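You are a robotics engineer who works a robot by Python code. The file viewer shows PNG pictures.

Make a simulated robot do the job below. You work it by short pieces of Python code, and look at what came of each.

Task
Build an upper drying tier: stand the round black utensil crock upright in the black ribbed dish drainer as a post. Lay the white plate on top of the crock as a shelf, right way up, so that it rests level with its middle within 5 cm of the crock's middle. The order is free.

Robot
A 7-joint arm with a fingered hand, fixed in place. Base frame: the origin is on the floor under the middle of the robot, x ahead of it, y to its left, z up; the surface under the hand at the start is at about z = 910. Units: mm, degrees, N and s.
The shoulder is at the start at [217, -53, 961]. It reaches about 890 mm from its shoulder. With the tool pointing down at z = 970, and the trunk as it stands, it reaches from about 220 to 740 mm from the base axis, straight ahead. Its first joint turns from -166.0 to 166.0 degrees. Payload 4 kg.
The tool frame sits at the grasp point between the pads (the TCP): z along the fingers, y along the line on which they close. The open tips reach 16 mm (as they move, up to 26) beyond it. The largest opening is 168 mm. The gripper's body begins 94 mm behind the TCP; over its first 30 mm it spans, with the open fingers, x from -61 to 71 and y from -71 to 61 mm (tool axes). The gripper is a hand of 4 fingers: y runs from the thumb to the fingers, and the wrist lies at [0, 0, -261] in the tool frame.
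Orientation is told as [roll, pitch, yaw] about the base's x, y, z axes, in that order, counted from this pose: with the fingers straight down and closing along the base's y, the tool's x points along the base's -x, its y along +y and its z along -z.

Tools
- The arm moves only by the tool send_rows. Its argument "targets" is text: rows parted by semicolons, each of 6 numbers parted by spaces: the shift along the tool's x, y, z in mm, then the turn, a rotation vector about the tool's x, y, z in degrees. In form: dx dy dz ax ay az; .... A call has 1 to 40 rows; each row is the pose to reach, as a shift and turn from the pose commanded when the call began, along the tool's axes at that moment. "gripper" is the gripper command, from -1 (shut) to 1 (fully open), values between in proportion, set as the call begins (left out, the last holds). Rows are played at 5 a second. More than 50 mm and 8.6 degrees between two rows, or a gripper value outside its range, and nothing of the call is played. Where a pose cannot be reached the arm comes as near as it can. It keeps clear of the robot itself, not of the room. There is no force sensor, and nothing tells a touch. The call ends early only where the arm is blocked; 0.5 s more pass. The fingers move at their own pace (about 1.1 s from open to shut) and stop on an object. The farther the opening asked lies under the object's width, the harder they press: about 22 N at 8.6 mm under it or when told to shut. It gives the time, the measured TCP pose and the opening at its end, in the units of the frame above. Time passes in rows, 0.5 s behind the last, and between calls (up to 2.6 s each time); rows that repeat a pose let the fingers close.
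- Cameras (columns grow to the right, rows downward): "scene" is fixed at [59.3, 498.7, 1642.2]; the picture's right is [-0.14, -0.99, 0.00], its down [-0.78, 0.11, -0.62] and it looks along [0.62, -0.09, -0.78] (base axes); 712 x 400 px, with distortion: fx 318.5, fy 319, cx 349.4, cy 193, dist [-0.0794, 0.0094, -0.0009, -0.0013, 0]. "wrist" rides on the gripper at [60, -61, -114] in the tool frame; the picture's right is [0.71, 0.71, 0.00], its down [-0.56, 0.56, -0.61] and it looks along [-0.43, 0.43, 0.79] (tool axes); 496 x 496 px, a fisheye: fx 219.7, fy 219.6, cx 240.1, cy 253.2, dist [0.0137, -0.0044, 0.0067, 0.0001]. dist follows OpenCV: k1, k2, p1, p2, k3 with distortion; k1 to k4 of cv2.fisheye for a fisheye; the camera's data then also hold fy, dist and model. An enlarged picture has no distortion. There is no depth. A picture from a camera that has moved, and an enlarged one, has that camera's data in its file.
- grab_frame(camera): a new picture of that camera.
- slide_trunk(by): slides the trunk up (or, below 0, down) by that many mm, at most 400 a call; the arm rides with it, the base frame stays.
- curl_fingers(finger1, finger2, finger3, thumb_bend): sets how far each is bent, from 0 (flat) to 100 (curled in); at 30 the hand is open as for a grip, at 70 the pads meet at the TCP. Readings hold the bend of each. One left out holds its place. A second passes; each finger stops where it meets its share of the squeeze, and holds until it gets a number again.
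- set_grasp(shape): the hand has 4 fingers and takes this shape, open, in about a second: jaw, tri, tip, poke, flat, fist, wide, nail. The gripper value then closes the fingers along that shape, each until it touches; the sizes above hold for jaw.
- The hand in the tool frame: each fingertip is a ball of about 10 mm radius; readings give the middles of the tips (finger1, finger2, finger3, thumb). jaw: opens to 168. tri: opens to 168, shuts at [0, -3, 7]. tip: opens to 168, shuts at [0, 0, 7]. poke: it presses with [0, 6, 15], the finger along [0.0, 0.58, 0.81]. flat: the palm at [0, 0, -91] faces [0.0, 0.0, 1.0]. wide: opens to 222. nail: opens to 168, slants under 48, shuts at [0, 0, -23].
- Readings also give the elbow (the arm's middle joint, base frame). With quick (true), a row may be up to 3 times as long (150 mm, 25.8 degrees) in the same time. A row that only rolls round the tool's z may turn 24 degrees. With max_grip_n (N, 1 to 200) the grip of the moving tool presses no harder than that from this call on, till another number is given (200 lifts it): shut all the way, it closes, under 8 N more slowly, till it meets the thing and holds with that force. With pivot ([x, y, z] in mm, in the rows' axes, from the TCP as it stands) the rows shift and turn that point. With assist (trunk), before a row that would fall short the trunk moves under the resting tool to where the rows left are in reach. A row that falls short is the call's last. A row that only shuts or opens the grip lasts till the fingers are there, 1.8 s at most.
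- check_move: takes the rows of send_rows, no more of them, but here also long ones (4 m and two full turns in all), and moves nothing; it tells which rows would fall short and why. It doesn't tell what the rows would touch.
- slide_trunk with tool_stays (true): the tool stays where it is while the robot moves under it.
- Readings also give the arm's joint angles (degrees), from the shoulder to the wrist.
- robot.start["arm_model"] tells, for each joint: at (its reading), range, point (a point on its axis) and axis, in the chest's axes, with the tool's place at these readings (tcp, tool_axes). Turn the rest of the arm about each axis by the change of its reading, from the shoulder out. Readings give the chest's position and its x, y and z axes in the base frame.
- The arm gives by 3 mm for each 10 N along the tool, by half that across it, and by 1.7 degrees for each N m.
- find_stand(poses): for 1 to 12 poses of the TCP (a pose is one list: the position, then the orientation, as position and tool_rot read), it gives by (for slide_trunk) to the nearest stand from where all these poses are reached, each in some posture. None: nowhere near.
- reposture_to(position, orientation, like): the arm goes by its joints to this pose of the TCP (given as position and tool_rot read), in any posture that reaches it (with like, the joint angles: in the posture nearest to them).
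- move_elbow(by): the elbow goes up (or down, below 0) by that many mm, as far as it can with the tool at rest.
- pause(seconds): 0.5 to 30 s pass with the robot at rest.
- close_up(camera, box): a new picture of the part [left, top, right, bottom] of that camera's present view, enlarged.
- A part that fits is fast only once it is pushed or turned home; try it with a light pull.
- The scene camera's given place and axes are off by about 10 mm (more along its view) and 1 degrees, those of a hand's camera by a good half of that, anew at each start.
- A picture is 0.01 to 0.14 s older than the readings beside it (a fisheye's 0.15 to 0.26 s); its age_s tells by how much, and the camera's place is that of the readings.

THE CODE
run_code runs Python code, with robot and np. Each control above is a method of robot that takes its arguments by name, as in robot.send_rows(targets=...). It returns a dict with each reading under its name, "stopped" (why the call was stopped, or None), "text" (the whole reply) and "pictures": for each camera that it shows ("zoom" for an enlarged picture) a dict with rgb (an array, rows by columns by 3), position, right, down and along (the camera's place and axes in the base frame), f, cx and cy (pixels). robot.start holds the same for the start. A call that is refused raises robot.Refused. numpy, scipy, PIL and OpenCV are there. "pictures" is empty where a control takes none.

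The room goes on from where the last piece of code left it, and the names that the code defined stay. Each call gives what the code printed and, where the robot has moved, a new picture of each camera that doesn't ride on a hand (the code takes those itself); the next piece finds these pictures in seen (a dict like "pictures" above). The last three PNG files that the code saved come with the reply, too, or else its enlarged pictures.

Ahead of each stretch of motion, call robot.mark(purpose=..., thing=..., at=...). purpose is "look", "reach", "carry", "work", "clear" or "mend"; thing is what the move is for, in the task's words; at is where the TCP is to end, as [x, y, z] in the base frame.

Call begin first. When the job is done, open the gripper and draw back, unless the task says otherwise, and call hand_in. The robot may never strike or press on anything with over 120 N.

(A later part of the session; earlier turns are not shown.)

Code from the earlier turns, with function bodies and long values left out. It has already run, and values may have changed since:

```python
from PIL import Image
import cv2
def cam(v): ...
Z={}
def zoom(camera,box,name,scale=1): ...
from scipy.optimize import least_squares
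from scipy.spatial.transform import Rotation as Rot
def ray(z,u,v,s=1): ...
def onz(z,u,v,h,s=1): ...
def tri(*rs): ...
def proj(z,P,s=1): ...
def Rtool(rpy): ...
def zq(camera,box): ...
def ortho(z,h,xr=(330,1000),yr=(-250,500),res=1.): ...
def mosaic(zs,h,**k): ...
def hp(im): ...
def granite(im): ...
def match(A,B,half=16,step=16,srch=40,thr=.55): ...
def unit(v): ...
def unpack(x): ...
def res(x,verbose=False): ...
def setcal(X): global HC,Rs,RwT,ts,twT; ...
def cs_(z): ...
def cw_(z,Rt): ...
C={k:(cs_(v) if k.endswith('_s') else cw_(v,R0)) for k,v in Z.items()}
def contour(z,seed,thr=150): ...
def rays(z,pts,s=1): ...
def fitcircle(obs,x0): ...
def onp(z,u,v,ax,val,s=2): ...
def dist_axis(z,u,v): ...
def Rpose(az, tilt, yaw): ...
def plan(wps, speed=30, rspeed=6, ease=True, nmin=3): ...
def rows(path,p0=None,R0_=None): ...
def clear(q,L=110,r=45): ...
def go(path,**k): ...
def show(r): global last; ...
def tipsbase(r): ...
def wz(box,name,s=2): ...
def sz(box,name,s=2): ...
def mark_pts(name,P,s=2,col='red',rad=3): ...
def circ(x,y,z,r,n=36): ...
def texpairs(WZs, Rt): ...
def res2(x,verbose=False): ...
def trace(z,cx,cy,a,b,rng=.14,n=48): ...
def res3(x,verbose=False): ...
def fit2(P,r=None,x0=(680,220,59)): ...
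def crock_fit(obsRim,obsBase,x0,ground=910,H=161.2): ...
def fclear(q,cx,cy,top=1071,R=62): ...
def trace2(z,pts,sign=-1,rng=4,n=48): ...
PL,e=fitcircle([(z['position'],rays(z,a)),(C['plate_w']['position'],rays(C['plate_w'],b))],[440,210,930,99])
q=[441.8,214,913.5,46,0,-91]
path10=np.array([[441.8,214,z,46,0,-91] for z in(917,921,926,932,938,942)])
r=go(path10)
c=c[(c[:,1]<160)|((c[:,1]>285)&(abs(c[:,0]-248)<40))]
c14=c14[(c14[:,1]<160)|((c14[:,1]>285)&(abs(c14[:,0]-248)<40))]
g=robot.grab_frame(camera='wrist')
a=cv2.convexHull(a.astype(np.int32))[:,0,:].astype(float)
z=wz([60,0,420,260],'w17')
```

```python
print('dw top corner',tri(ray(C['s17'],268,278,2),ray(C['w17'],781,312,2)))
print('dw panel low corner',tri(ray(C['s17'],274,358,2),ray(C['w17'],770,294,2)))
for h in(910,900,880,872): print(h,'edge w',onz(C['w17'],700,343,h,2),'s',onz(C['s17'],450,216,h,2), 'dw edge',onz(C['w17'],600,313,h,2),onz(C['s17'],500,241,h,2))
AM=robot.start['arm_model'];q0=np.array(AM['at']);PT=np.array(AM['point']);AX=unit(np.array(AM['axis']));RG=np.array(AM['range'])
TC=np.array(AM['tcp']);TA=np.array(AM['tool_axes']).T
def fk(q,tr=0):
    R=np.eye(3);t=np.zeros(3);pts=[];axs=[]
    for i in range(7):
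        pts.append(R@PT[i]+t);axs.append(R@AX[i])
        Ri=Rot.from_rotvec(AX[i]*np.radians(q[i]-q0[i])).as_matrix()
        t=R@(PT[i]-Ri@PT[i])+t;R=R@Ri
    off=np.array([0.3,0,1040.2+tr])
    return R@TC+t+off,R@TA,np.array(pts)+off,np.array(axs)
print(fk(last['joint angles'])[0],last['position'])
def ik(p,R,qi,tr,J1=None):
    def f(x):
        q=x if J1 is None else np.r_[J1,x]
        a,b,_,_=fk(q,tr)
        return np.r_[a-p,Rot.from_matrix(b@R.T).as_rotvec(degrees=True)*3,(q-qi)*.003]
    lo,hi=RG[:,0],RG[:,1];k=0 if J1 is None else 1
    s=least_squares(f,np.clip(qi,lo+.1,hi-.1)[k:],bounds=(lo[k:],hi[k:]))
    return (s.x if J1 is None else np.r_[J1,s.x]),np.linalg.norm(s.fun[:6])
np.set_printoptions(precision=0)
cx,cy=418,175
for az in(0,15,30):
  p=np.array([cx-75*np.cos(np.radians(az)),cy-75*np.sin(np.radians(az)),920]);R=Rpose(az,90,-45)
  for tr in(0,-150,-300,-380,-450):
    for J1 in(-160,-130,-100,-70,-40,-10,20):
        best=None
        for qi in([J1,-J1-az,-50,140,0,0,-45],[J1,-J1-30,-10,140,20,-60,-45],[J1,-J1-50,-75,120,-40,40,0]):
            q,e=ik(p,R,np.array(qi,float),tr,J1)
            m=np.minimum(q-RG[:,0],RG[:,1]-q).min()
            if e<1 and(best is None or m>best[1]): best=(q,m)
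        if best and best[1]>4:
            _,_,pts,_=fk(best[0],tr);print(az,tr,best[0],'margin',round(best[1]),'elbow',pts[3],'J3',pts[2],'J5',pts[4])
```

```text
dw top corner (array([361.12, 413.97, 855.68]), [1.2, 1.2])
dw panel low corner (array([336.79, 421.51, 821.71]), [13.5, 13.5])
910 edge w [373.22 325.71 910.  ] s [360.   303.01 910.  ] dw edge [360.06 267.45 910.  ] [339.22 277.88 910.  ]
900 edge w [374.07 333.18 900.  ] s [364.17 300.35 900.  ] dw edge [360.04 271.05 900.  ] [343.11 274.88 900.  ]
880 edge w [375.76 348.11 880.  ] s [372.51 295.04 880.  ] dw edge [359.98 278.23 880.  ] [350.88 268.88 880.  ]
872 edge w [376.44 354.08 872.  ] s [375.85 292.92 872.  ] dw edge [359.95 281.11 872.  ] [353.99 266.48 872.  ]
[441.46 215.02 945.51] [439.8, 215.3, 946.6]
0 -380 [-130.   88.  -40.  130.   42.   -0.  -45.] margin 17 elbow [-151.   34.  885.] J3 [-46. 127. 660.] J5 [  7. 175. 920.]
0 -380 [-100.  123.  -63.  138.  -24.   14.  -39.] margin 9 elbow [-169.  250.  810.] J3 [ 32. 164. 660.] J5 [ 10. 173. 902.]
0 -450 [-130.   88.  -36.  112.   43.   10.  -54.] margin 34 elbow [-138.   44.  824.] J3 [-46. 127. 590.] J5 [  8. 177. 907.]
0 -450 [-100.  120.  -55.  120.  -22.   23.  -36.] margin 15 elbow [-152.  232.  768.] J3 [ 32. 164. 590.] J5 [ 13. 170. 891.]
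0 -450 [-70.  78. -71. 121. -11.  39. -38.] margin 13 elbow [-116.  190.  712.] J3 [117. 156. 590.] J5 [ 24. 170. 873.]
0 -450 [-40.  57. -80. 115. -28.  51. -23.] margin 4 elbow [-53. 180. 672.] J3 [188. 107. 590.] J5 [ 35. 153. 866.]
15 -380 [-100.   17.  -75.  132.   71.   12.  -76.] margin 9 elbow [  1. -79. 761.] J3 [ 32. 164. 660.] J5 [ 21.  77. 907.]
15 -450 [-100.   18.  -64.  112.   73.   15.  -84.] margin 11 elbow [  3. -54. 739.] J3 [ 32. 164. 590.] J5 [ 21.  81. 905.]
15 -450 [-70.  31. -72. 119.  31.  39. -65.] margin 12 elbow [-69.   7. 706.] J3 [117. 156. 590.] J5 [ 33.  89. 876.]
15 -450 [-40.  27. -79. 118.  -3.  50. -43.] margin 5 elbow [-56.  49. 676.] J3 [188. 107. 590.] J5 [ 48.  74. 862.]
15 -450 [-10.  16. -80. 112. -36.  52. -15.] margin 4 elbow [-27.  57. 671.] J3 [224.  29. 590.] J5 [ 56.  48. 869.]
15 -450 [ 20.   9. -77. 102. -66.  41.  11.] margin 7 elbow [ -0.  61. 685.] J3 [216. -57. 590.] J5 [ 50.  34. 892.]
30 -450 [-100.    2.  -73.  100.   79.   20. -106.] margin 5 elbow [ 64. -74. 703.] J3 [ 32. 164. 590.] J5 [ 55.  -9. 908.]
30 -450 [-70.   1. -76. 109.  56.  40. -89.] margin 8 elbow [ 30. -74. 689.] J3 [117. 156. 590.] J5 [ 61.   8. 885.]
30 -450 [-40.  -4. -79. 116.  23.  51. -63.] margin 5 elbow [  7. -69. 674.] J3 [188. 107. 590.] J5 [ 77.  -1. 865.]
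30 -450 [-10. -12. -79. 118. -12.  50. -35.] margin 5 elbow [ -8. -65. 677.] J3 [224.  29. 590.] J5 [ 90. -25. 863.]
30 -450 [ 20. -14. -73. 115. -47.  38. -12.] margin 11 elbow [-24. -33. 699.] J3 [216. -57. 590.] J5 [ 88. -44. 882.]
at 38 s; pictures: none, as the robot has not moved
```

```python
import time
def rod(a,th):
    K=np.array([[0,-a[2],a[1]],[a[2],0,-a[0]],[-a[1],a[0],0]]);return np.eye(3)+np.sin(th)*K+(1-np.cos(th))*K@K
def fk(q,tr=0):
    R=np.eye(3);t=np.zeros(3);pts=[];axs=[]
    for i in range(7):
        pts.append(R@PT[i]+t);axs.append(R@AX[i])
        Ri=rod(AX[i],np.radians(q[i]-q0[i]))
        t=R@(PT[i]-Ri@PT[i])+t;R=R@Ri
    off=np.array([0.3,0,1040.2+tr])
    return R@TC+t+off,R@TA,np.array(pts)+off,np.array(axs)
def ik2(p,R,qi,tr,fix=None,it=60):
    q=np.array(qi,float)
    for k in range(it):
        a,b,pts,axs=fk(q,tr)
        e=np.r_[p-a,cv2.Rodrigues(R@b.T)[0].ravel()*200]
        if np.linalg.norm(e)<.2: break
        J=np.vstack([np.cross(axs,a-pts).T,axs.T*200])
        if fix is not None: J[:,fix]=0
        dq=np.degrees(J.T@np.linalg.solve(J@J.T+25*np.eye(6),e))
        dq*=min(1,20/max(1e-9,abs(dq).max()))
        q=np.clip(q+dq,RG[:,0],RG[:,1])
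    return q,np.linalg.norm(e)
rng=np.random.default_rng(0)
def sols(p,R,tr,J1,n=5):
    out=[]
    for k in range(n):
        qi=np.r_[J1,rng.uniform(-120,120),rng.uniform(-70,30),rng.uniform(90,140),0,0,-45]
        q,e=ik2(p,R,qi,tr,0)
        if e<1 and not any(abs(q-o).max()<3 for o in out): out.append(q)
    return out
t0=time.time()
for cy in(175,320):
 for az in(0,25,45):
  p=np.array([415-75*np.cos(np.radians(az)),cy-75*np.sin(np.radians(az)),920]);R=Rpose(az,85,-45)
  for tr in(65,-100,-250,-400):
    L=[]
    for J1 in(-155,-125,-90,-50,-10,20,45):
        for q in sols(p,R,tr,J1,3):
            m=np.minimum(q-RG[:,0],RG[:,1]-q).min()
            if m>5: L.append((q,m))
    for q,m in L:
        _,_,pts,_=fk(q,tr);print(cy,az,tr,q,'m',round(m),'elbow',pts[3],'J5',pts[4])
print(time.time()-t0)
```

```text
175 0 -250 [-155.  106.  -18.  140.   51.  -16.  -20.] m 7 elbow [-121.   36. 1051.] J5 [ 10. 184. 968.]
175 0 -400 [-155.  107.  -23.  110.   48.    7.  -47.] m 9 elbow [-136.   20.  896.] J5 [  5. 175. 941.]
175 0 -400 [-125.   80.  -41.  121.   46.   12.  -52.] m 26 elbow [-137.   34.  862.] J5 [  6. 177. 934.]
175 0 -400 [-90.  98. -65. 129.  -9.  31. -41.] m 18 elbow [-160.  195.  785.] J5 [ 13. 172. 910.]
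175 25 -400 [-90.   9. -76. 116.  71.  29. -92.] m 8 elbow [ 23. -77. 738.] J5 [ 39.  29. 924.]
175 45 -400 [ 20. -55. -74. 128. -14.  40. -37.] m 10 elbow [  17. -195.  746.] J5 [ 140. -110.  900.]
175 45 -400 [ 45. -47. -62. 126. -48.  24. -26.] m 21 elbow [ -38. -125.  794.] J5 [ 135. -119.  920.]
320 0 65 [-50. -83.  65. 136.  66.  37.  76.] m 11 elbow [  -6.  312. 1182.] J5 [ 23. 281. 971.]
320 0 -100 [-155.   85.   33.  124.   77.  -17.   20.] m 7 elbow [ -30.  233. 1140.] J5 [  9. 339. 958.]
320 0 -250 [-155.   86.    9.  115.   70.   -7.  -14.] m 9 elbow [ -63.  141. 1044.] J5 [  7. 325. 957.]
320 0 -250 [-125.   47.   -7.  135.   77.   -4.   -8.] m 7 elbow [ -34.  139. 1055.] J5 [  6. 323. 953.]
320 0 -400 [-155.   86.    5.   83.   69.    6.  -47.] m 9 elbow [-70. 124. 899.] J5 [  5. 320. 942.]
320 0 -400 [-125.   47.  -13.  102.   78.    5.  -46.] m 6 elbow [-40. 114. 904.] J5 [  5. 320. 942.]
320 25 -400 [-125.  117.  -36.  119.  -18.   12.  -43.] m 18 elbow [-160.  120.  873.] J5 [ 44. 147. 934.]
320 25 -400 [-90.  46. -58. 127.  20.  25. -52.] m 20 elbow [-88.  25. 808.] J5 [ 46. 152. 918.]
320 25 -400 [-50.  54. -75. 125. -39.  38. -21.] m 9 elbow [-76. 146. 743.] J5 [ 63. 135. 905.]
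320 45 -400 [-50. -13. -73. 128.  23.  39. -58.] m 11 elbow [ 58. -88. 750.] J5 [126.  47. 903.]
320 45 -400 [-10.   7. -70. 125. -50.  30. -19.] m 14 elbow [-10.  15. 764.] J5 [142.  24. 915.]
21.216304540634155
at 38 s; pictures: none, as the robot has not moved
```

```python
np.set_printoptions(precision=1)
robot.mark(purpose='mend',thing='white plate',at=[443,177,945])
path11=np.array([[441.8,214,948,46,0,-91],[441.8,212,955,46,0,-91],[442,204,958,46,0,-91],[442.4,193,957,46,0,-91],[442.8,183,952,46,0,-91],[443,177,946,46,0,-91]])
r=go(path11,gripper=1)
z=sz([385,175,505,285],'s18')
z=wz([100,20,380,330],'w18')
c=contour(z,(248,220),150)[::4]
print(fit2(np.array([onz(z,u,v,929) for u,v in c]),x0=(441,177,99)))
```

```text
stopped None pos [441.8, 177.0, 946.9] cmd [443. 177. 946.] rot err [0.1 0.  0.1]
{'clock': 41.1, 'finger_gap': 220.7, 'bend': [9.0, 9.0, 8.0, 4.0], 'fingertips': [[119.5, 0.7, -11.1], [-0.1, 120.2, -9.7], [-120.7, 0.8, -10.8], [0.1, -122.2, -11.6]], 'joint angles': [22.0, -68.5, 4.6, 111.0, 0.0, 64.4, 1.4], 'elbow': [253.5, -20.5, 1301.8], 'trunk travel left (down, up)': [-525.0, 65.0]}
s18 (398, 712, 3) {'position': [59.3, 498.7, 1642.2], 'right': [-0.143, -0.99, 0.0], 'down': [-0.775, 0.112, -0.622], 'along': [0.615, -0.089, -0.783], 'f': 1122.8, 'cx': 10.6, 'cy': 64.2, 'age_s': 0.038}
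w18 (496, 496, 3) {'position': [357.2, 177.7, 1061.5], 'right': [-0.001, 1.0, 0.0], 'down': [0.789, 0.001, 0.615], 'along': [0.615, 0.001, -0.789], 'f': 115.7, 'cx': 247.8, 'cy': 247.8, 'age_s': 0.199}
(array([443.2, 164.9,  98.7]), np.float64(0.381049049219115))
at 41 s; pictures: scene, s18.png, w18.png
```

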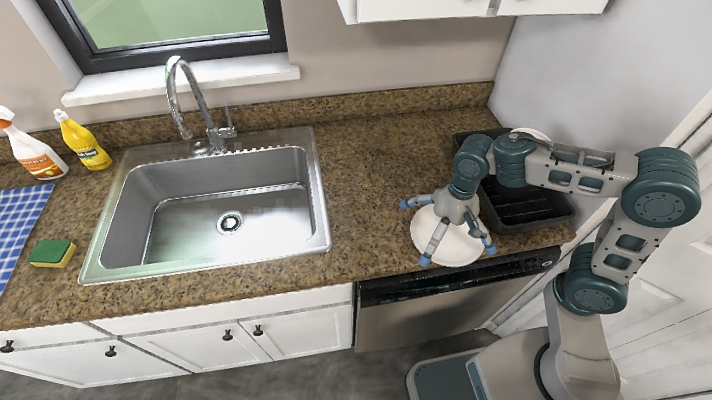

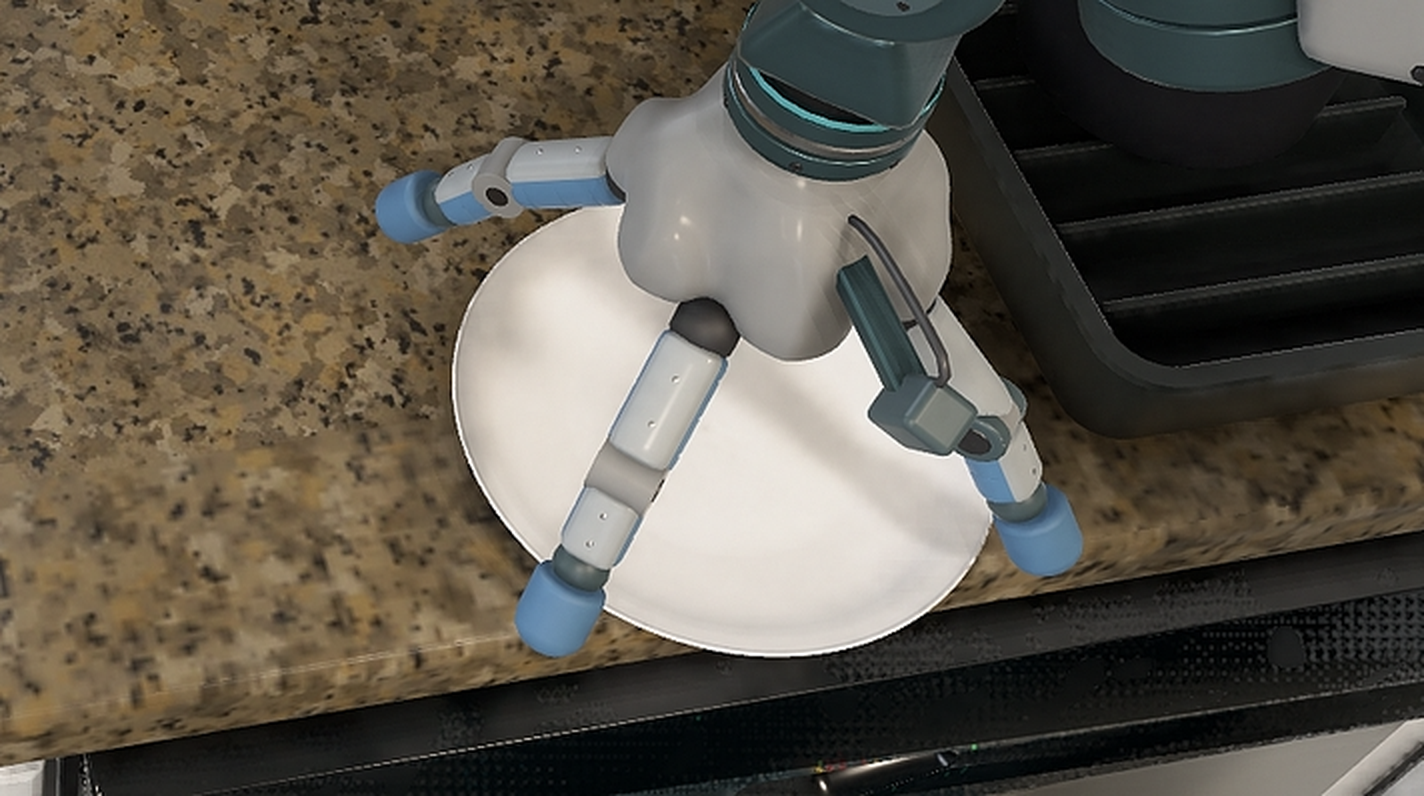

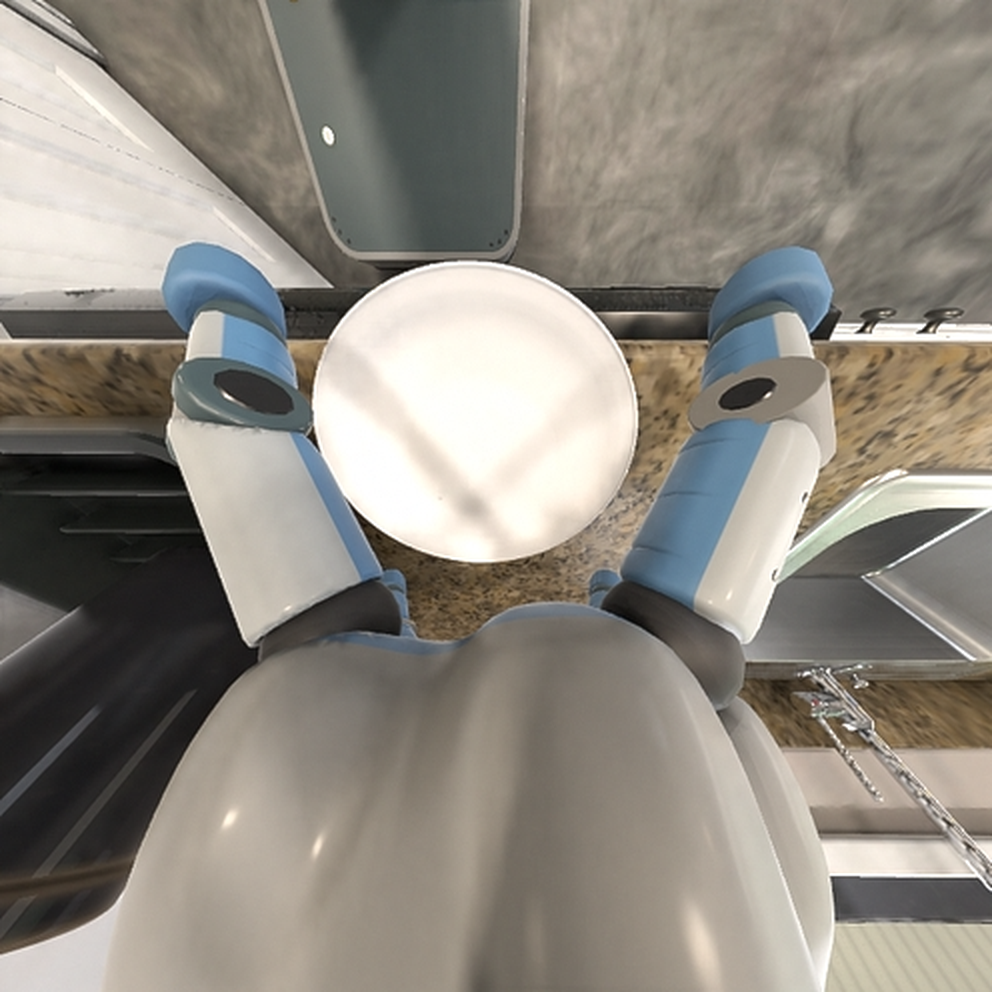

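```python
def rpy(R): return Rot.from_matrix(R@np.diag([-1,1,-1.])).as_euler('xyz',degrees=True)
def pose(q): return [float(v) for v in np.r_[q[:3],rpy(Rpose(*q[3:]))]]
def u(az): return np.array([np.cos(np.radians(az)),np.sin(np.radians(az)),0])
cx,cy=414,172;AZ=22
pick=np.r_[np.array([cx,cy,918])-77*u(AZ),AZ,86,-135];prepick=pick.copy();prepick[:3]+=-42*u(AZ)+[0,0,8]
place=np.r_[np.array([564.5,-71,1110])-82*u(-3),-3,90,-135]
print(pick,prepick,place)
for nm,ps in(('pick',[pick,prepick]),('place',[place]),('all',[pick,prepick,place])):
    print(nm,robot.find_stand(poses=[pose(p) for p in ps])['text'])
for tr in(-420,-460,-500):
  for J1 in(0,20,35):
    for p in(prepick,pick):
        q,e=ik2(p[:3],Rpose(*p[3:]),[J1,-J1,-72,115,-40,40,70],tr,0);print(tr,q,round(e,1),'elbow',fk(q,tr)[2][3])
# elbow housing size from an earlier picture
_,_,pts,axs=fk([20.2,-42.2,30.5,55.5,-8.3,77.6,-39.7]);C['s3all']=cs_(Z['s3all'])
Wc,ax6=pts[3],axs[3];print(Wc,ax6)
for uv in[(1057,292),(958,270),(1160,121),(1220,128),(1280,180),(1300,230),(1260,305)]: print(uv,dist_axis(C['s3all'],*uv))
```

```text
[ 342.6  143.2  918.    22.    86.  -135. ] [ 303.7  127.4  926.    22.    86.  -135. ] [ 482.6  -66.7 1110.    -3.    90.  -135. ]
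pick by: -400.0
place by: -200.0
all by: -400.0
-420 [  0.   -5.2 -83.1 111.  -36.7  61.2  77. ] 0.0 elbow [-28.6 -23.3 687.4]
-420 [  0.   -0.  -81.3 117.1 -37.7  52.3  74.8] 0.1 elbow [-27.5  -0.1 695.2]
-420 [ 20.  -11.3 -79.4 107.2 -56.5  52.3  92.7] 0.0 elbow [-32.  -18.7 703.6]
-420 [ 20.   -3.  -78.3 112.2 -59.2  43.   90.6] 0.0 elbow [-22.2  16.3 708.7]
-420 [ 35.  -14.2 -76.9 104.1 -68.1  43.  100.8] 0.0 elbow [-34.9  -7.4 714.7]
-420 [ 35.   -3.8 -76.2 107.7 -72.4  33.1  99.5] 0.0 elbow [-14.2  32.2 717.7]
-460 [  0.   -5.9 -74.6  99.9 -38.6  63.6  79.4] 0.0 elbow [-15.6 -25.  684.7]
-460 [  0.   -0.7 -73.3 106.2 -39.1  54.9  77. ] 0.1 elbow [-14.5  -2.9 690.2]
-460 [ 20.  -12.  -70.4  94.8 -59.5  54.6  96.8] 0.0 elbow [-16.4 -24.1 702. ]
-460 [ 20.   -3.6 -69.7 100.2 -61.6  45.2  94.4] 0.0 elbow [ -7.7   9.2 704.8]
-460 [ 35.  -14.7 -67.6  90.8 -71.3  44.9 105.8] 0.1 elbow [-18.3 -15.9 713.4]
-460 [ 35.   -4.1 -67.4  94.7 -74.9  34.5 104.2] 0.0 elbow [  0.4  21.8 714.4]
-500 [  0.   -7.  -65.4  86.9 -41.8  67.3  83.4] 0.1 elbow [  4.5 -27.5 682.1]
-500 [  0.   -1.7 -64.8  93.8 -41.4  58.4  80.4] 0.0 elbow [  4.5  -6.7 684.5]
-500 [ 20.  -13.2 -59.9  79.1 -65.3  58.1 104.3] 0.0 elbow [  8.9 -32.2 702.9]
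-500 [ 20.   -4.5 -60.3  85.7 -65.5  48.1 100.4] 0.1 elbow [ 14.   -0.8 701.5]
-500 [ 35.  -15.4 -56.3  72.8 -77.6  47.3 114.9] 0.0 elbow [  9.5 -28.9 715.7]
-500 [ 35.   -4.6 -57.2  78.3 -79.   36.4 111.6] 0.0 elbow [ 22.9   6.5 712.4]
[ 368.2    4.1 1248.1] [-0.4  0.9  0. ]
(1057, 292) (np.float64(1.1), np.float64(44.8))
(958, 270) (np.float64(28.1), np.float64(81.6))
(1160, 121) (np.float64(38.5), np.float64(-78.9))
(1220, 128) (np.float64(21.5), np.float64(-109.9))
(1280, 180) (np.float64(12.8), np.float64(-113.7))
(1300, 230) (np.float64(35.5), np.float64(-92.9))
(1260, 305) (np.float64(51.2), np.float64(-31.9))
at 41 s; pictures: scene
```

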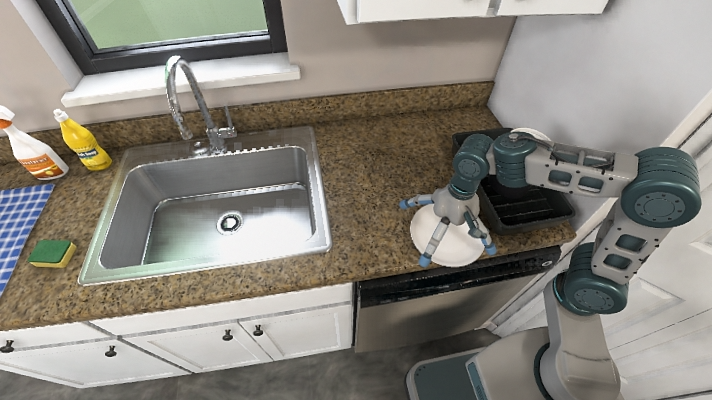

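```python
robot.mark(purpose='mend',thing='white plate',at=[406,165,916])
O=[46,0,-91]
path12=np.array([[444,171,942]+O,[445,166.5,934]+O,[445,165,924]+O,[443,165,917]+O,[438,165,915]+O,[431,165,915]+O,[424,165,915]+O,[417,165,915]+O,[411,165,915]+O,[407,165,915]+O])
r=go(path12);print(tipsbase(r))
z=sz([385,185,505,295],'s19')
z=wz([100,0,380,330],'w19')
c=contour(z,(248,220),150)[::3];c=c[(c[:,1]<150)|(abs(c[:,0]-248)<45)]
print(fit2(np.array([onz(z,u_,v_,928.5) for u_,v_ in c]),x0=(415,165,99)))
a=contour(C['s19'],(430,230),150);a=cv2.convexHull(a.astype(np.int32))[:,0,:].astype(float)
print(fit2(np.array([onz(C['s19'],u_,v_,929.5) for u_,v_ in a]),x0=(415,165,99)))
```

```text
stopped None pos [407.0, 164.3, 916.1] cmd [407. 165. 915.] rot err [ 0.1 -0.1  0.1]
{'clock': 43.6, 'finger_gap': 221.5, 'bend': [9.0, 7.0, 7.0, 4.0], 'fingertips': [[119.5, 0.7, -11.1], [0.2, 122.2, -11.9], [-123.3, -0.2, -12.6], [0.1, -122.2, -11.6]], 'joint angles': [23.6, -73.7, 1.3, 121.5, 0.1, 57.0, 4.8], 'elbow': [241.1, -32.8, 1304.0], 'trunk travel left (down, up)': [-525.0, 65.0]}
[[322.8 249.1 927.2]
 [493.1 251.  928.4]
 [494.2  77.1 928.7]
 [320.6  77.8 927.3]]
s19 (398, 712, 3) {'position': [59.3, 498.7, 1642.2], 'right': [-0.143, -0.99, 0.0], 'down': [-0.775, 0.112, -0.622], 'along': [0.615, -0.089, -0.783], 'f': 1120.0, 'cx': 11.0, 'cy': 28.1, 'age_s': 0.085}
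w19 (496, 496, 3) {'position': [321.1, 164.9, 1030.6], 'right': [-0.003, 1.0, 0.0], 'down': [0.788, 0.002, 0.616], 'along': [0.616, 0.002, -0.788], 'f': 115.7, 'cx': 247.8, 'cy': 247.8, 'age_s': 0.18}
(array([416.3, 166.7,  90.4]), np.float64(0.41364577696674587))
(array([424.3, 165.6,  99. ]), np.float64(0.057435910082858754))
at 44 s; pictures: scene, s19.png, w19.png
```

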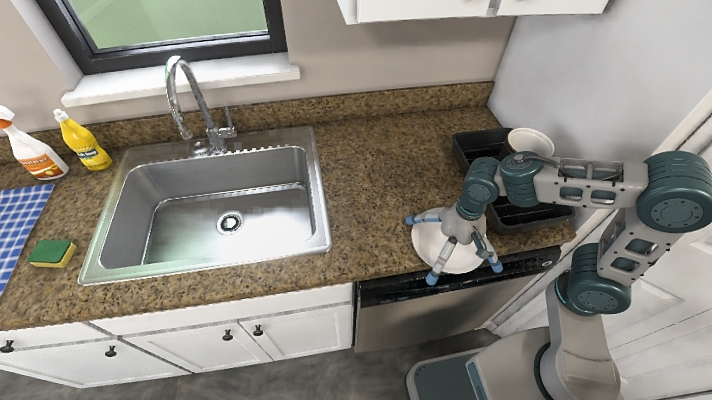

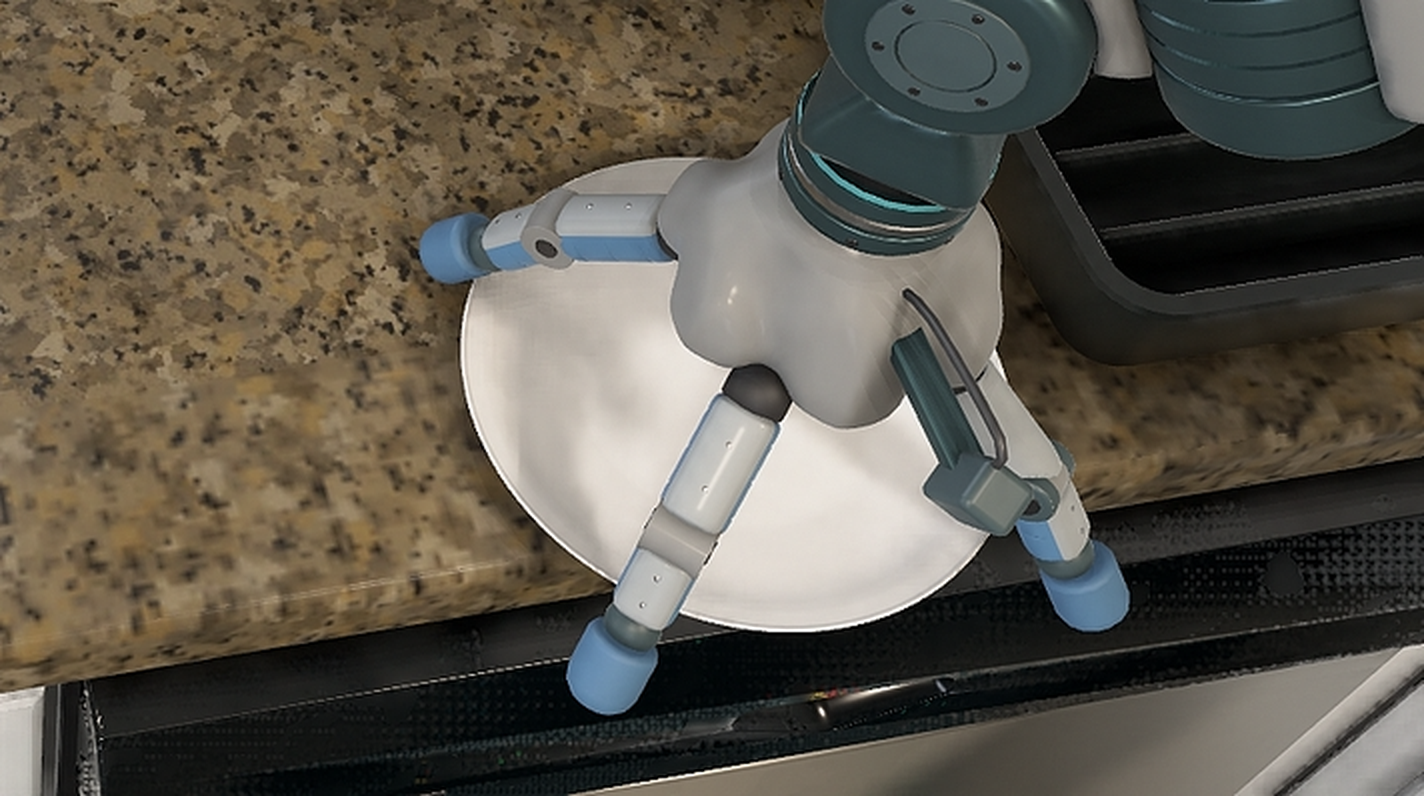

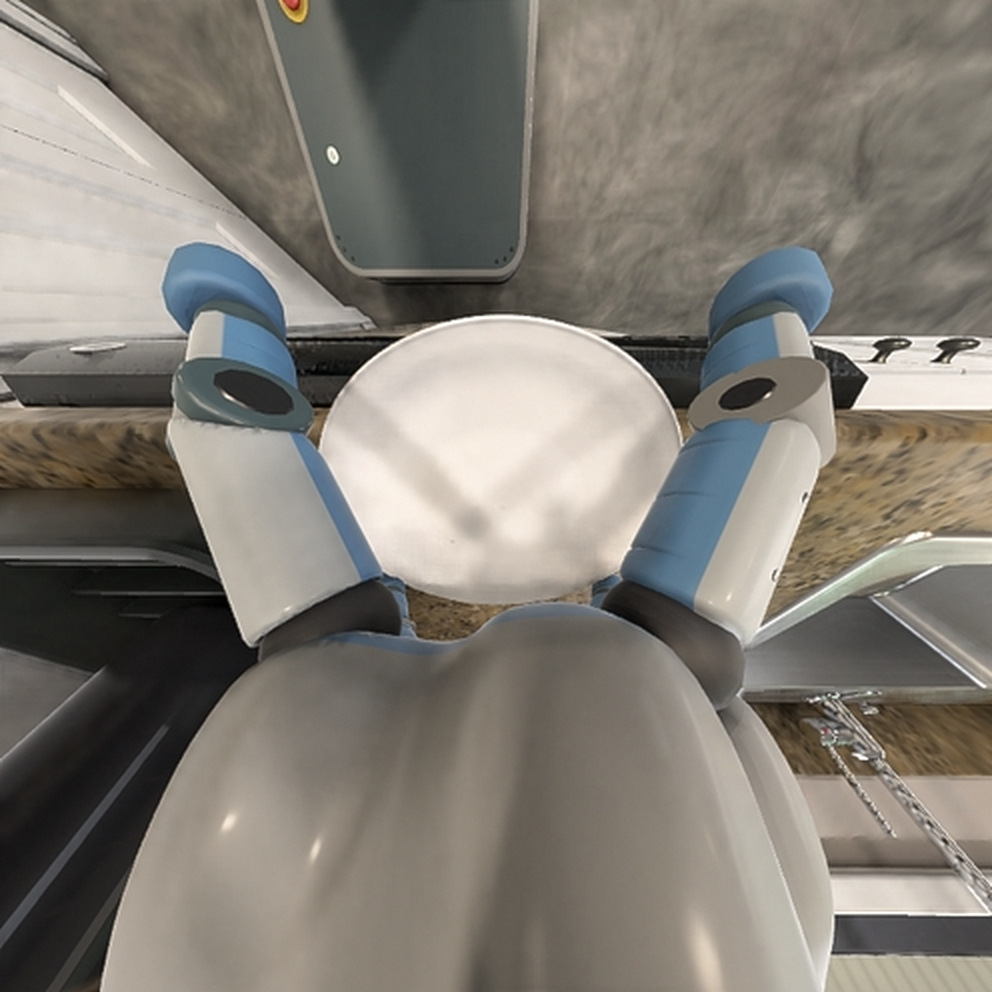

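```python
cx,cy=414,165.6
pick=np.r_[np.array([cx,cy,918])-77*u(AZ),AZ,86,-135];prepick=pick.copy();prepick[:3]+=-45*u(AZ)+[0,0,8]
qa,e=ik2(np.array([402,165,965.]),Rpose(46,0,-91),last['joint angles'],-200);print('qa',qa,e)
def wallclear(q,tr):
    _,_,pts,axs=fk(q,tr);out=[]
    for i,L,r in((2,75,62),(3,66,53),(4,70,42),(5,60,37)):
        a=axs[i];out.append(pts[i][1]-L*abs(a[1])-r*np.sqrt(1-a[1]**2)+200)
    return np.array(out)
wide=np.array([[121,0,-11],[0,121,-11],[-121,0,-11],[0,-121,-11],[78,-78,-114]])
for J1 in(10,-5):
    qb,e=ik2(prepick[:3],Rpose(*prepick[3:]),[J1,-J1,-72,105,-40,50,80],-465,0);print('qb',qb,e)
    for s in np.linspace(0,1,9):
        q=qa+(qb-qa)*s;p,R,pts,_=fk(q,-200);T_=wide@R.T+p
        print(round(s,2),'tcp',p,'lowest',T_[np.argmin(T_[:,2])],'elbow',pts[3],'wall',wallclear(q,-200))
```

```text
qa [ 14.  -62.7  -5.3  77.7  -0.  107.6   3.7] 0.05359904290948022
qb [ 10.  -11.4 -72.   96.3 -47.5  61.5  87.4] 0.0004342936434396636
0.0 tcp [402. 165. 965.] lowest [316.4  79.4 975.9] elbow [ 228.8  -31.8 1104.8] wall [ 63.6  84.8 254.6 297.6]
0.12 tcp [421.4 148.7 996. ] lowest [321.7  80.7 981.8] elbow [ 201.8  -57.3 1103.6] wall [ 64.   58.3 205.1 249. ]
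0.25 tcp [ 431.9  131.9 1030.1] lowest [325.9  86.1 992.3] elbow [ 170.   -76.4 1096.9] wall [ 65.4  39.  162.4 206. ]
0.38 tcp [ 432.3  115.9 1065.9] lowest [ 327.6   94.9 1008.1] elbow [ 135.3  -88.2 1084.8] wall [ 67.8  28.  128.4 170.8]
0.5 tcp [ 422.3  102.8 1101.3] lowest [ 325.2  106.6 1028.5] elbow [  99.6  -92.  1067.5] wall [ 71.2  25.7 104.8 145.3]
0.62 tcp [ 402.2   94.7 1134. ] lowest [ 316.9  121.3 1051.7] elbow [  64.9  -87.9 1045.4] wall [ 75.7  32.3  92.4 130.8]
0.75 tcp [ 373.4   93.7 1161.5] lowest [ 301.7  139.9 1074.9] elbow [  33.2  -76.3 1019. ] wall [ 81.1  47.3  91.6 127.8]
0.88 tcp [ 338.6  101.8 1181.2] lowest [ 279.9  163.4 1094.4] elbow [  6.2 -58.1 988.8] wall [ 87.4  69.7 102.2 136.1]
1.0 tcp [ 300.9  119.9 1191. ] lowest [ 253.1  192.9 1106.4] elbow [-14.4 -34.6 955.5] wall [ 94.7  98.2 123.2 154.9]
qb [ -5.   -5.4 -75.   99.5 -30.4  66.6  72.5] 0.0002741733362246327
0.0 tcp [402. 165. 965.] lowest [316.4  79.4 975.9] elbow [ 228.8  -31.8 1104.8] wall [ 63.6  84.8 254.6 297.6]
0.12 tcp [416.3 154.1 995.1] lowest [317.6  84.3 982.6] elbow [ 202.1  -53.6 1103.4] wall [ 69.4  62.1 211.1 254.1]
0.25 tcp [ 423.5  142.2 1027.1] lowest [318.2  92.8 992.2] elbow [ 171.1  -69.9 1096. ] wall [ 75.9  45.5 173.3 215. ]
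0.38 tcp [ 422.9  130.4 1059.9] lowest [ 317.5  104.  1005.6] elbow [ 137.4  -79.8 1082.7] wall [ 83.1  35.8 142.8 182.5]
0.5 tcp [ 413.9  119.9 1092.5] lowest [ 314.3  117.4 1022.9] elbow [ 102.5  -82.9 1063.9] wall [ 91.1  33.5 120.8 157.8]
0.62 tcp [ 396.4  112.  1123.3] lowest [ 307.3  132.5 1043.4] elbow [  68.3  -79.  1039.9] wall [ 99.7  38.9 108.2 142.1]
0.75 tcp [ 370.9  108.4 1151.1] lowest [ 295.1  149.7 1065.6] elbow [  36.4  -68.3 1011.3] wall [109.   51.6 105.2 136. ]
0.88 tcp [ 338.5  110.6 1174.1] lowest [ 277.1  169.5 1087.4] elbow [  8.4 -51.5 978.7] wall [118.9  70.9 111.9 139.6]
1.0 tcp [ 300.9  119.9 1191. ] lowest [ 253.1  192.9 1106.4] elbow [-14.2 -29.6 943. ] wall [129.5  96.  127.5 152.2]
at 44 s; pictures: none, as the robot has not moved
```

```python
path13=np.array([[403,165,915]+O,[399,165,915]+O,[397,165,915]+O,[399,165,921]+O,[401,165,935]+O,[402,165,953]+O,[402,165,965]+O])
r=go(path13)
robot.mark(purpose='reach',thing='white plate',at=[343,137,918])
r=robot.slide_trunk(by=-200,tool_stays=True);show(r)
z=sz([385,175,505,295],'s20')
z=wz([100,0,380,330],'w20')
c=contour(z,(248,220),150)[::3]
print(fit2(np.array([onz(z,u_,v_,929) for u_,v_ in c]),x0=(415,165,99)))
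```

```text
stopped None pos [401.3, 165.7, 965.9] cmd [402 165 965] rot err [0.1 0.  0.1]
{'clock': 45.4, 'finger_gap': 221.5, 'bend': [9.0, 7.0, 8.0, 4.0], 'fingertips': [[119.5, 0.7, -11.1], [0.2, 122.2, -11.9], [-121.3, 0.1, -10.5], [0.1, -122.2, -11.6]], 'joint angles': [22.5, -72.9, -3.9, 116.7, 0.0, 67.1, 5.4], 'elbow': [224.3, -51.9, 1303.3], 'trunk travel left (down, up)': [-525.0, 65.0]}
stopped None pos [401.5, 165.7, 966.4] cmd [402 165 965] rot err [ 0.2 -0.1  0.1]
{'clock': 48.9, 'finger_gap': 221.4, 'bend': [9.0, 7.0, 8.0, 4.0], 'fingertips': [[119.5, 0.7, -11.1], [0.2, 122.2, -11.9], [-119.9, 0.1, -10.6], [0.1, -122.2, -11.6]], 'joint angles': [15.4, -64.4, -4.5, 76.8, 0.1, 107.7, 3.8], 'elbow': [230.2, -32.7, 1105.7], 'trunk travel left (down, up)': [-325.0, 265.0]}
s20 (398, 712, 3) {'position': [59.3, 498.7, 1642.2], 'right': [-0.143, -0.99, 0.0], 'down': [-0.775, 0.112, -0.622], 'along': [0.615, -0.089, -0.783], 'f': 1027.3, 'cx': 39.4, 'cy': 58.7, 'age_s': 0.056}
w20 (496, 496, 3) {'position': [316.2, 165.6, 1079.8], 'right': [-0.002, 1.0, 0.002], 'down': [0.789, 0.0, 0.614], 'along': [0.614, 0.003, -0.789], 'f': 115.7, 'cx': 247.8, 'cy': 247.8, 'age_s': 0.183}
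(array([414.3, 167.3,  98.1]), np.float64(0.3378735484123183))
at 49 s; pictures: scene, s20.png, w20.png
```

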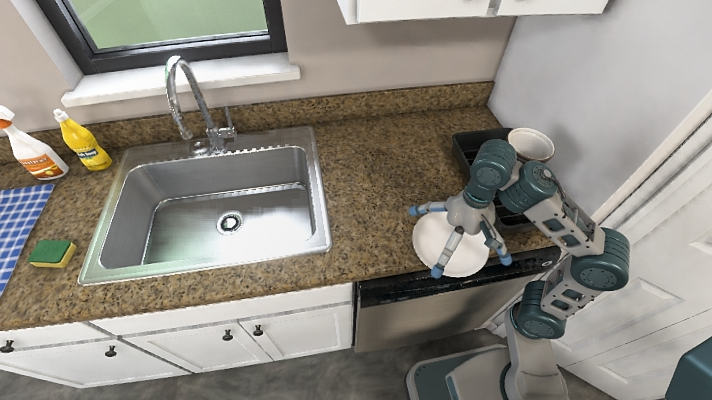

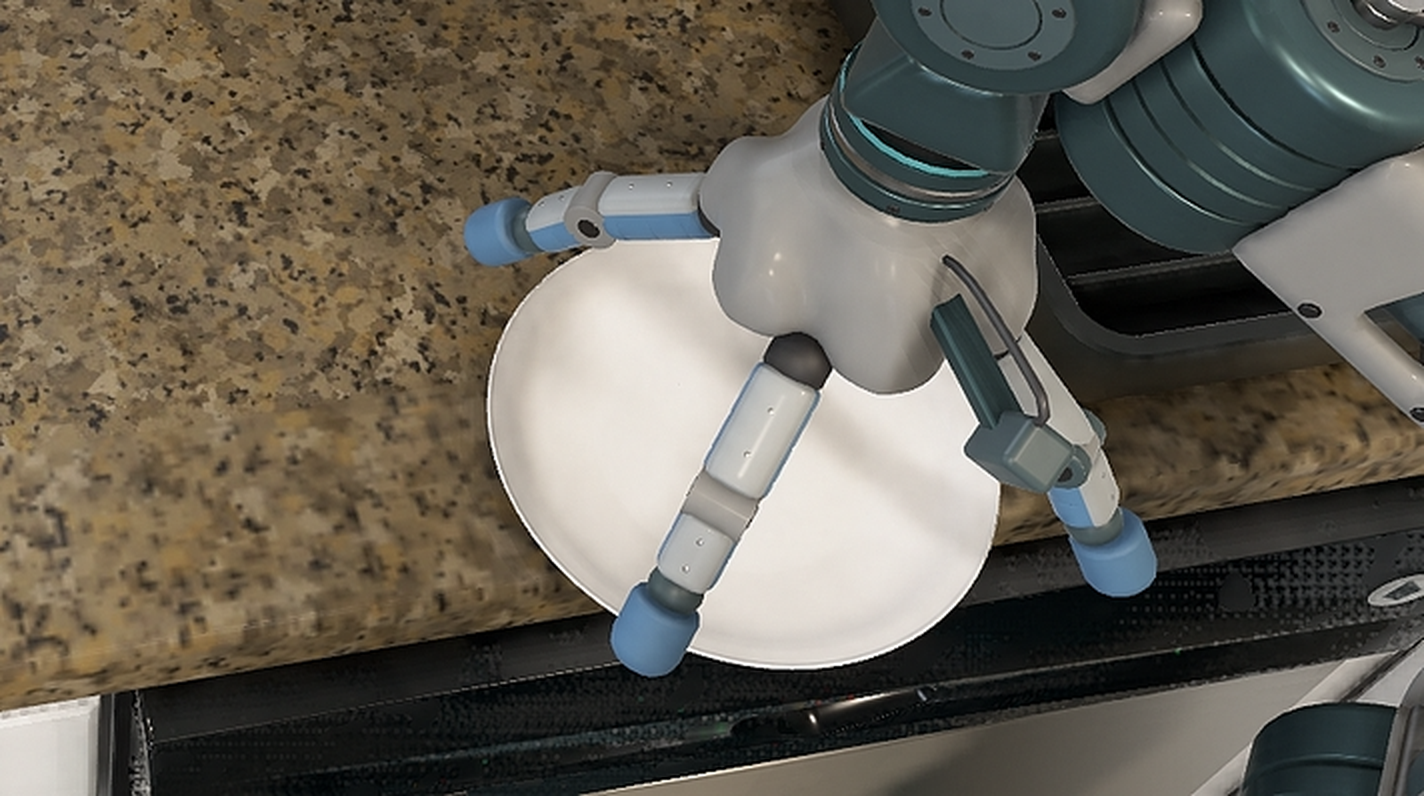

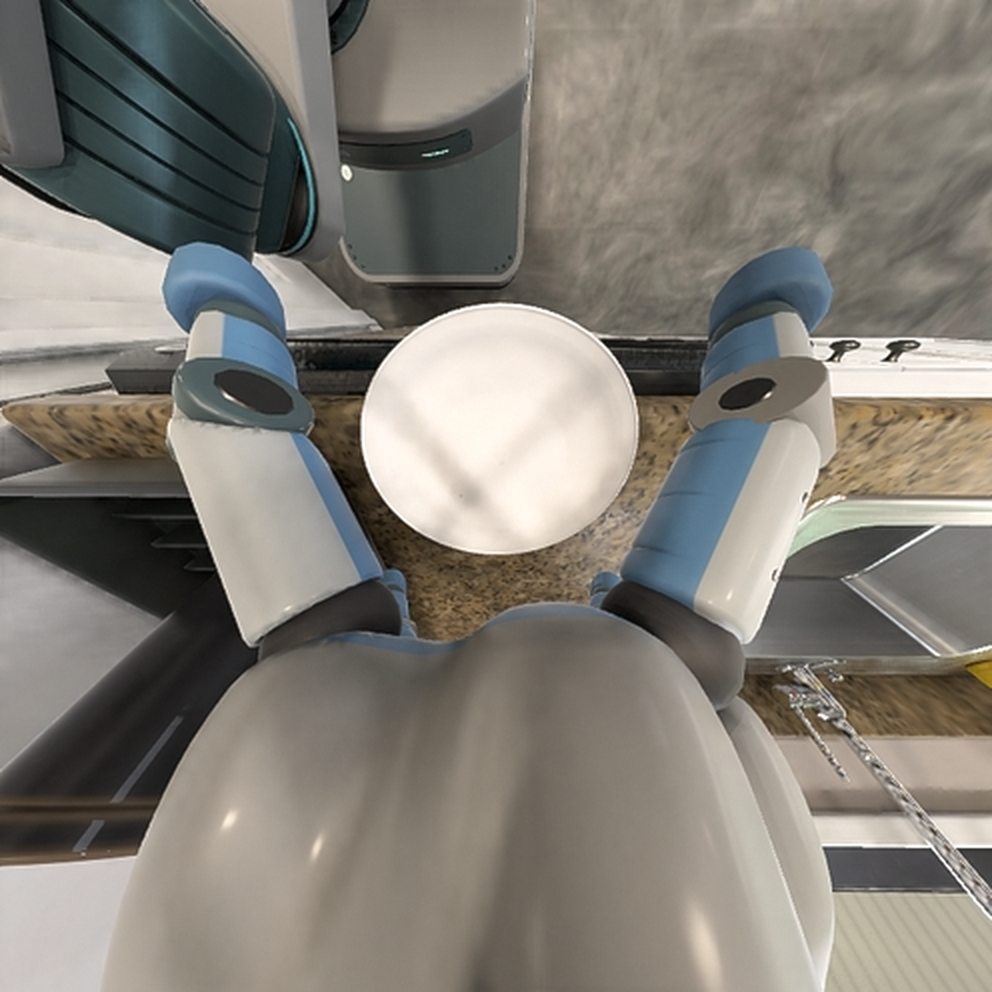

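```python
z=sz([560,290,712,400],'s21')
cx,cy=414.3,167
pick=np.r_[np.array([cx,cy,918])-77*u(AZ),AZ,86,-135];prepick=pick.copy();prepick[:3]+=-45*u(AZ)+[0,0,8]
for dz in(200,265,310):
    p=prepick.copy();p[2]+=dz
    print(dz,robot.check_move(targets=rows(np.array([p])))['text'],'\n')
w=robot.grab_frame(camera='wrist')['pictures']['wrist']
Image.fromarray(w['rgb']).resize((992,992),Image.LANCZOS).save('wfull.png')
```

```text
s21 (398, 712, 3) {'position': [59.3, 498.7, 1642.2], 'right': [-0.143, -0.99, 0.0], 'down': [-0.775, 0.112, -0.622], 'along': [0.615, -0.089, -0.783], 'f': 910.8, 'cx': -532.5, 'cy': -290.8, 'age_s': 0.056}
200 every row is in reach
fingertips at the last pose, as now bent (base frame): [[265.0, 198.0, 1213.0], [328.0, 39.0, 1214.0], [317.0, 36.0, 1043.0], [252.0, 194.0, 1042.0]] 

265 every row is in reach
fingertips at the last pose, as now bent (base frame): [[265.0, 198.0, 1278.0], [328.0, 39.0, 1279.0], [317.0, 36.0, 1108.0], [252.0, 194.0, 1107.0]] 

310 every row is in reach
fingertips at the last pose, as now bent (base frame): [[265.0, 198.0, 1323.0], [328.0, 39.0, 1324.0], [317.0, 36.0, 1153.0], [252.0, 194.0, 1152.0]]
at 49 s; pictures: scene, s21.png, wfull.png
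```

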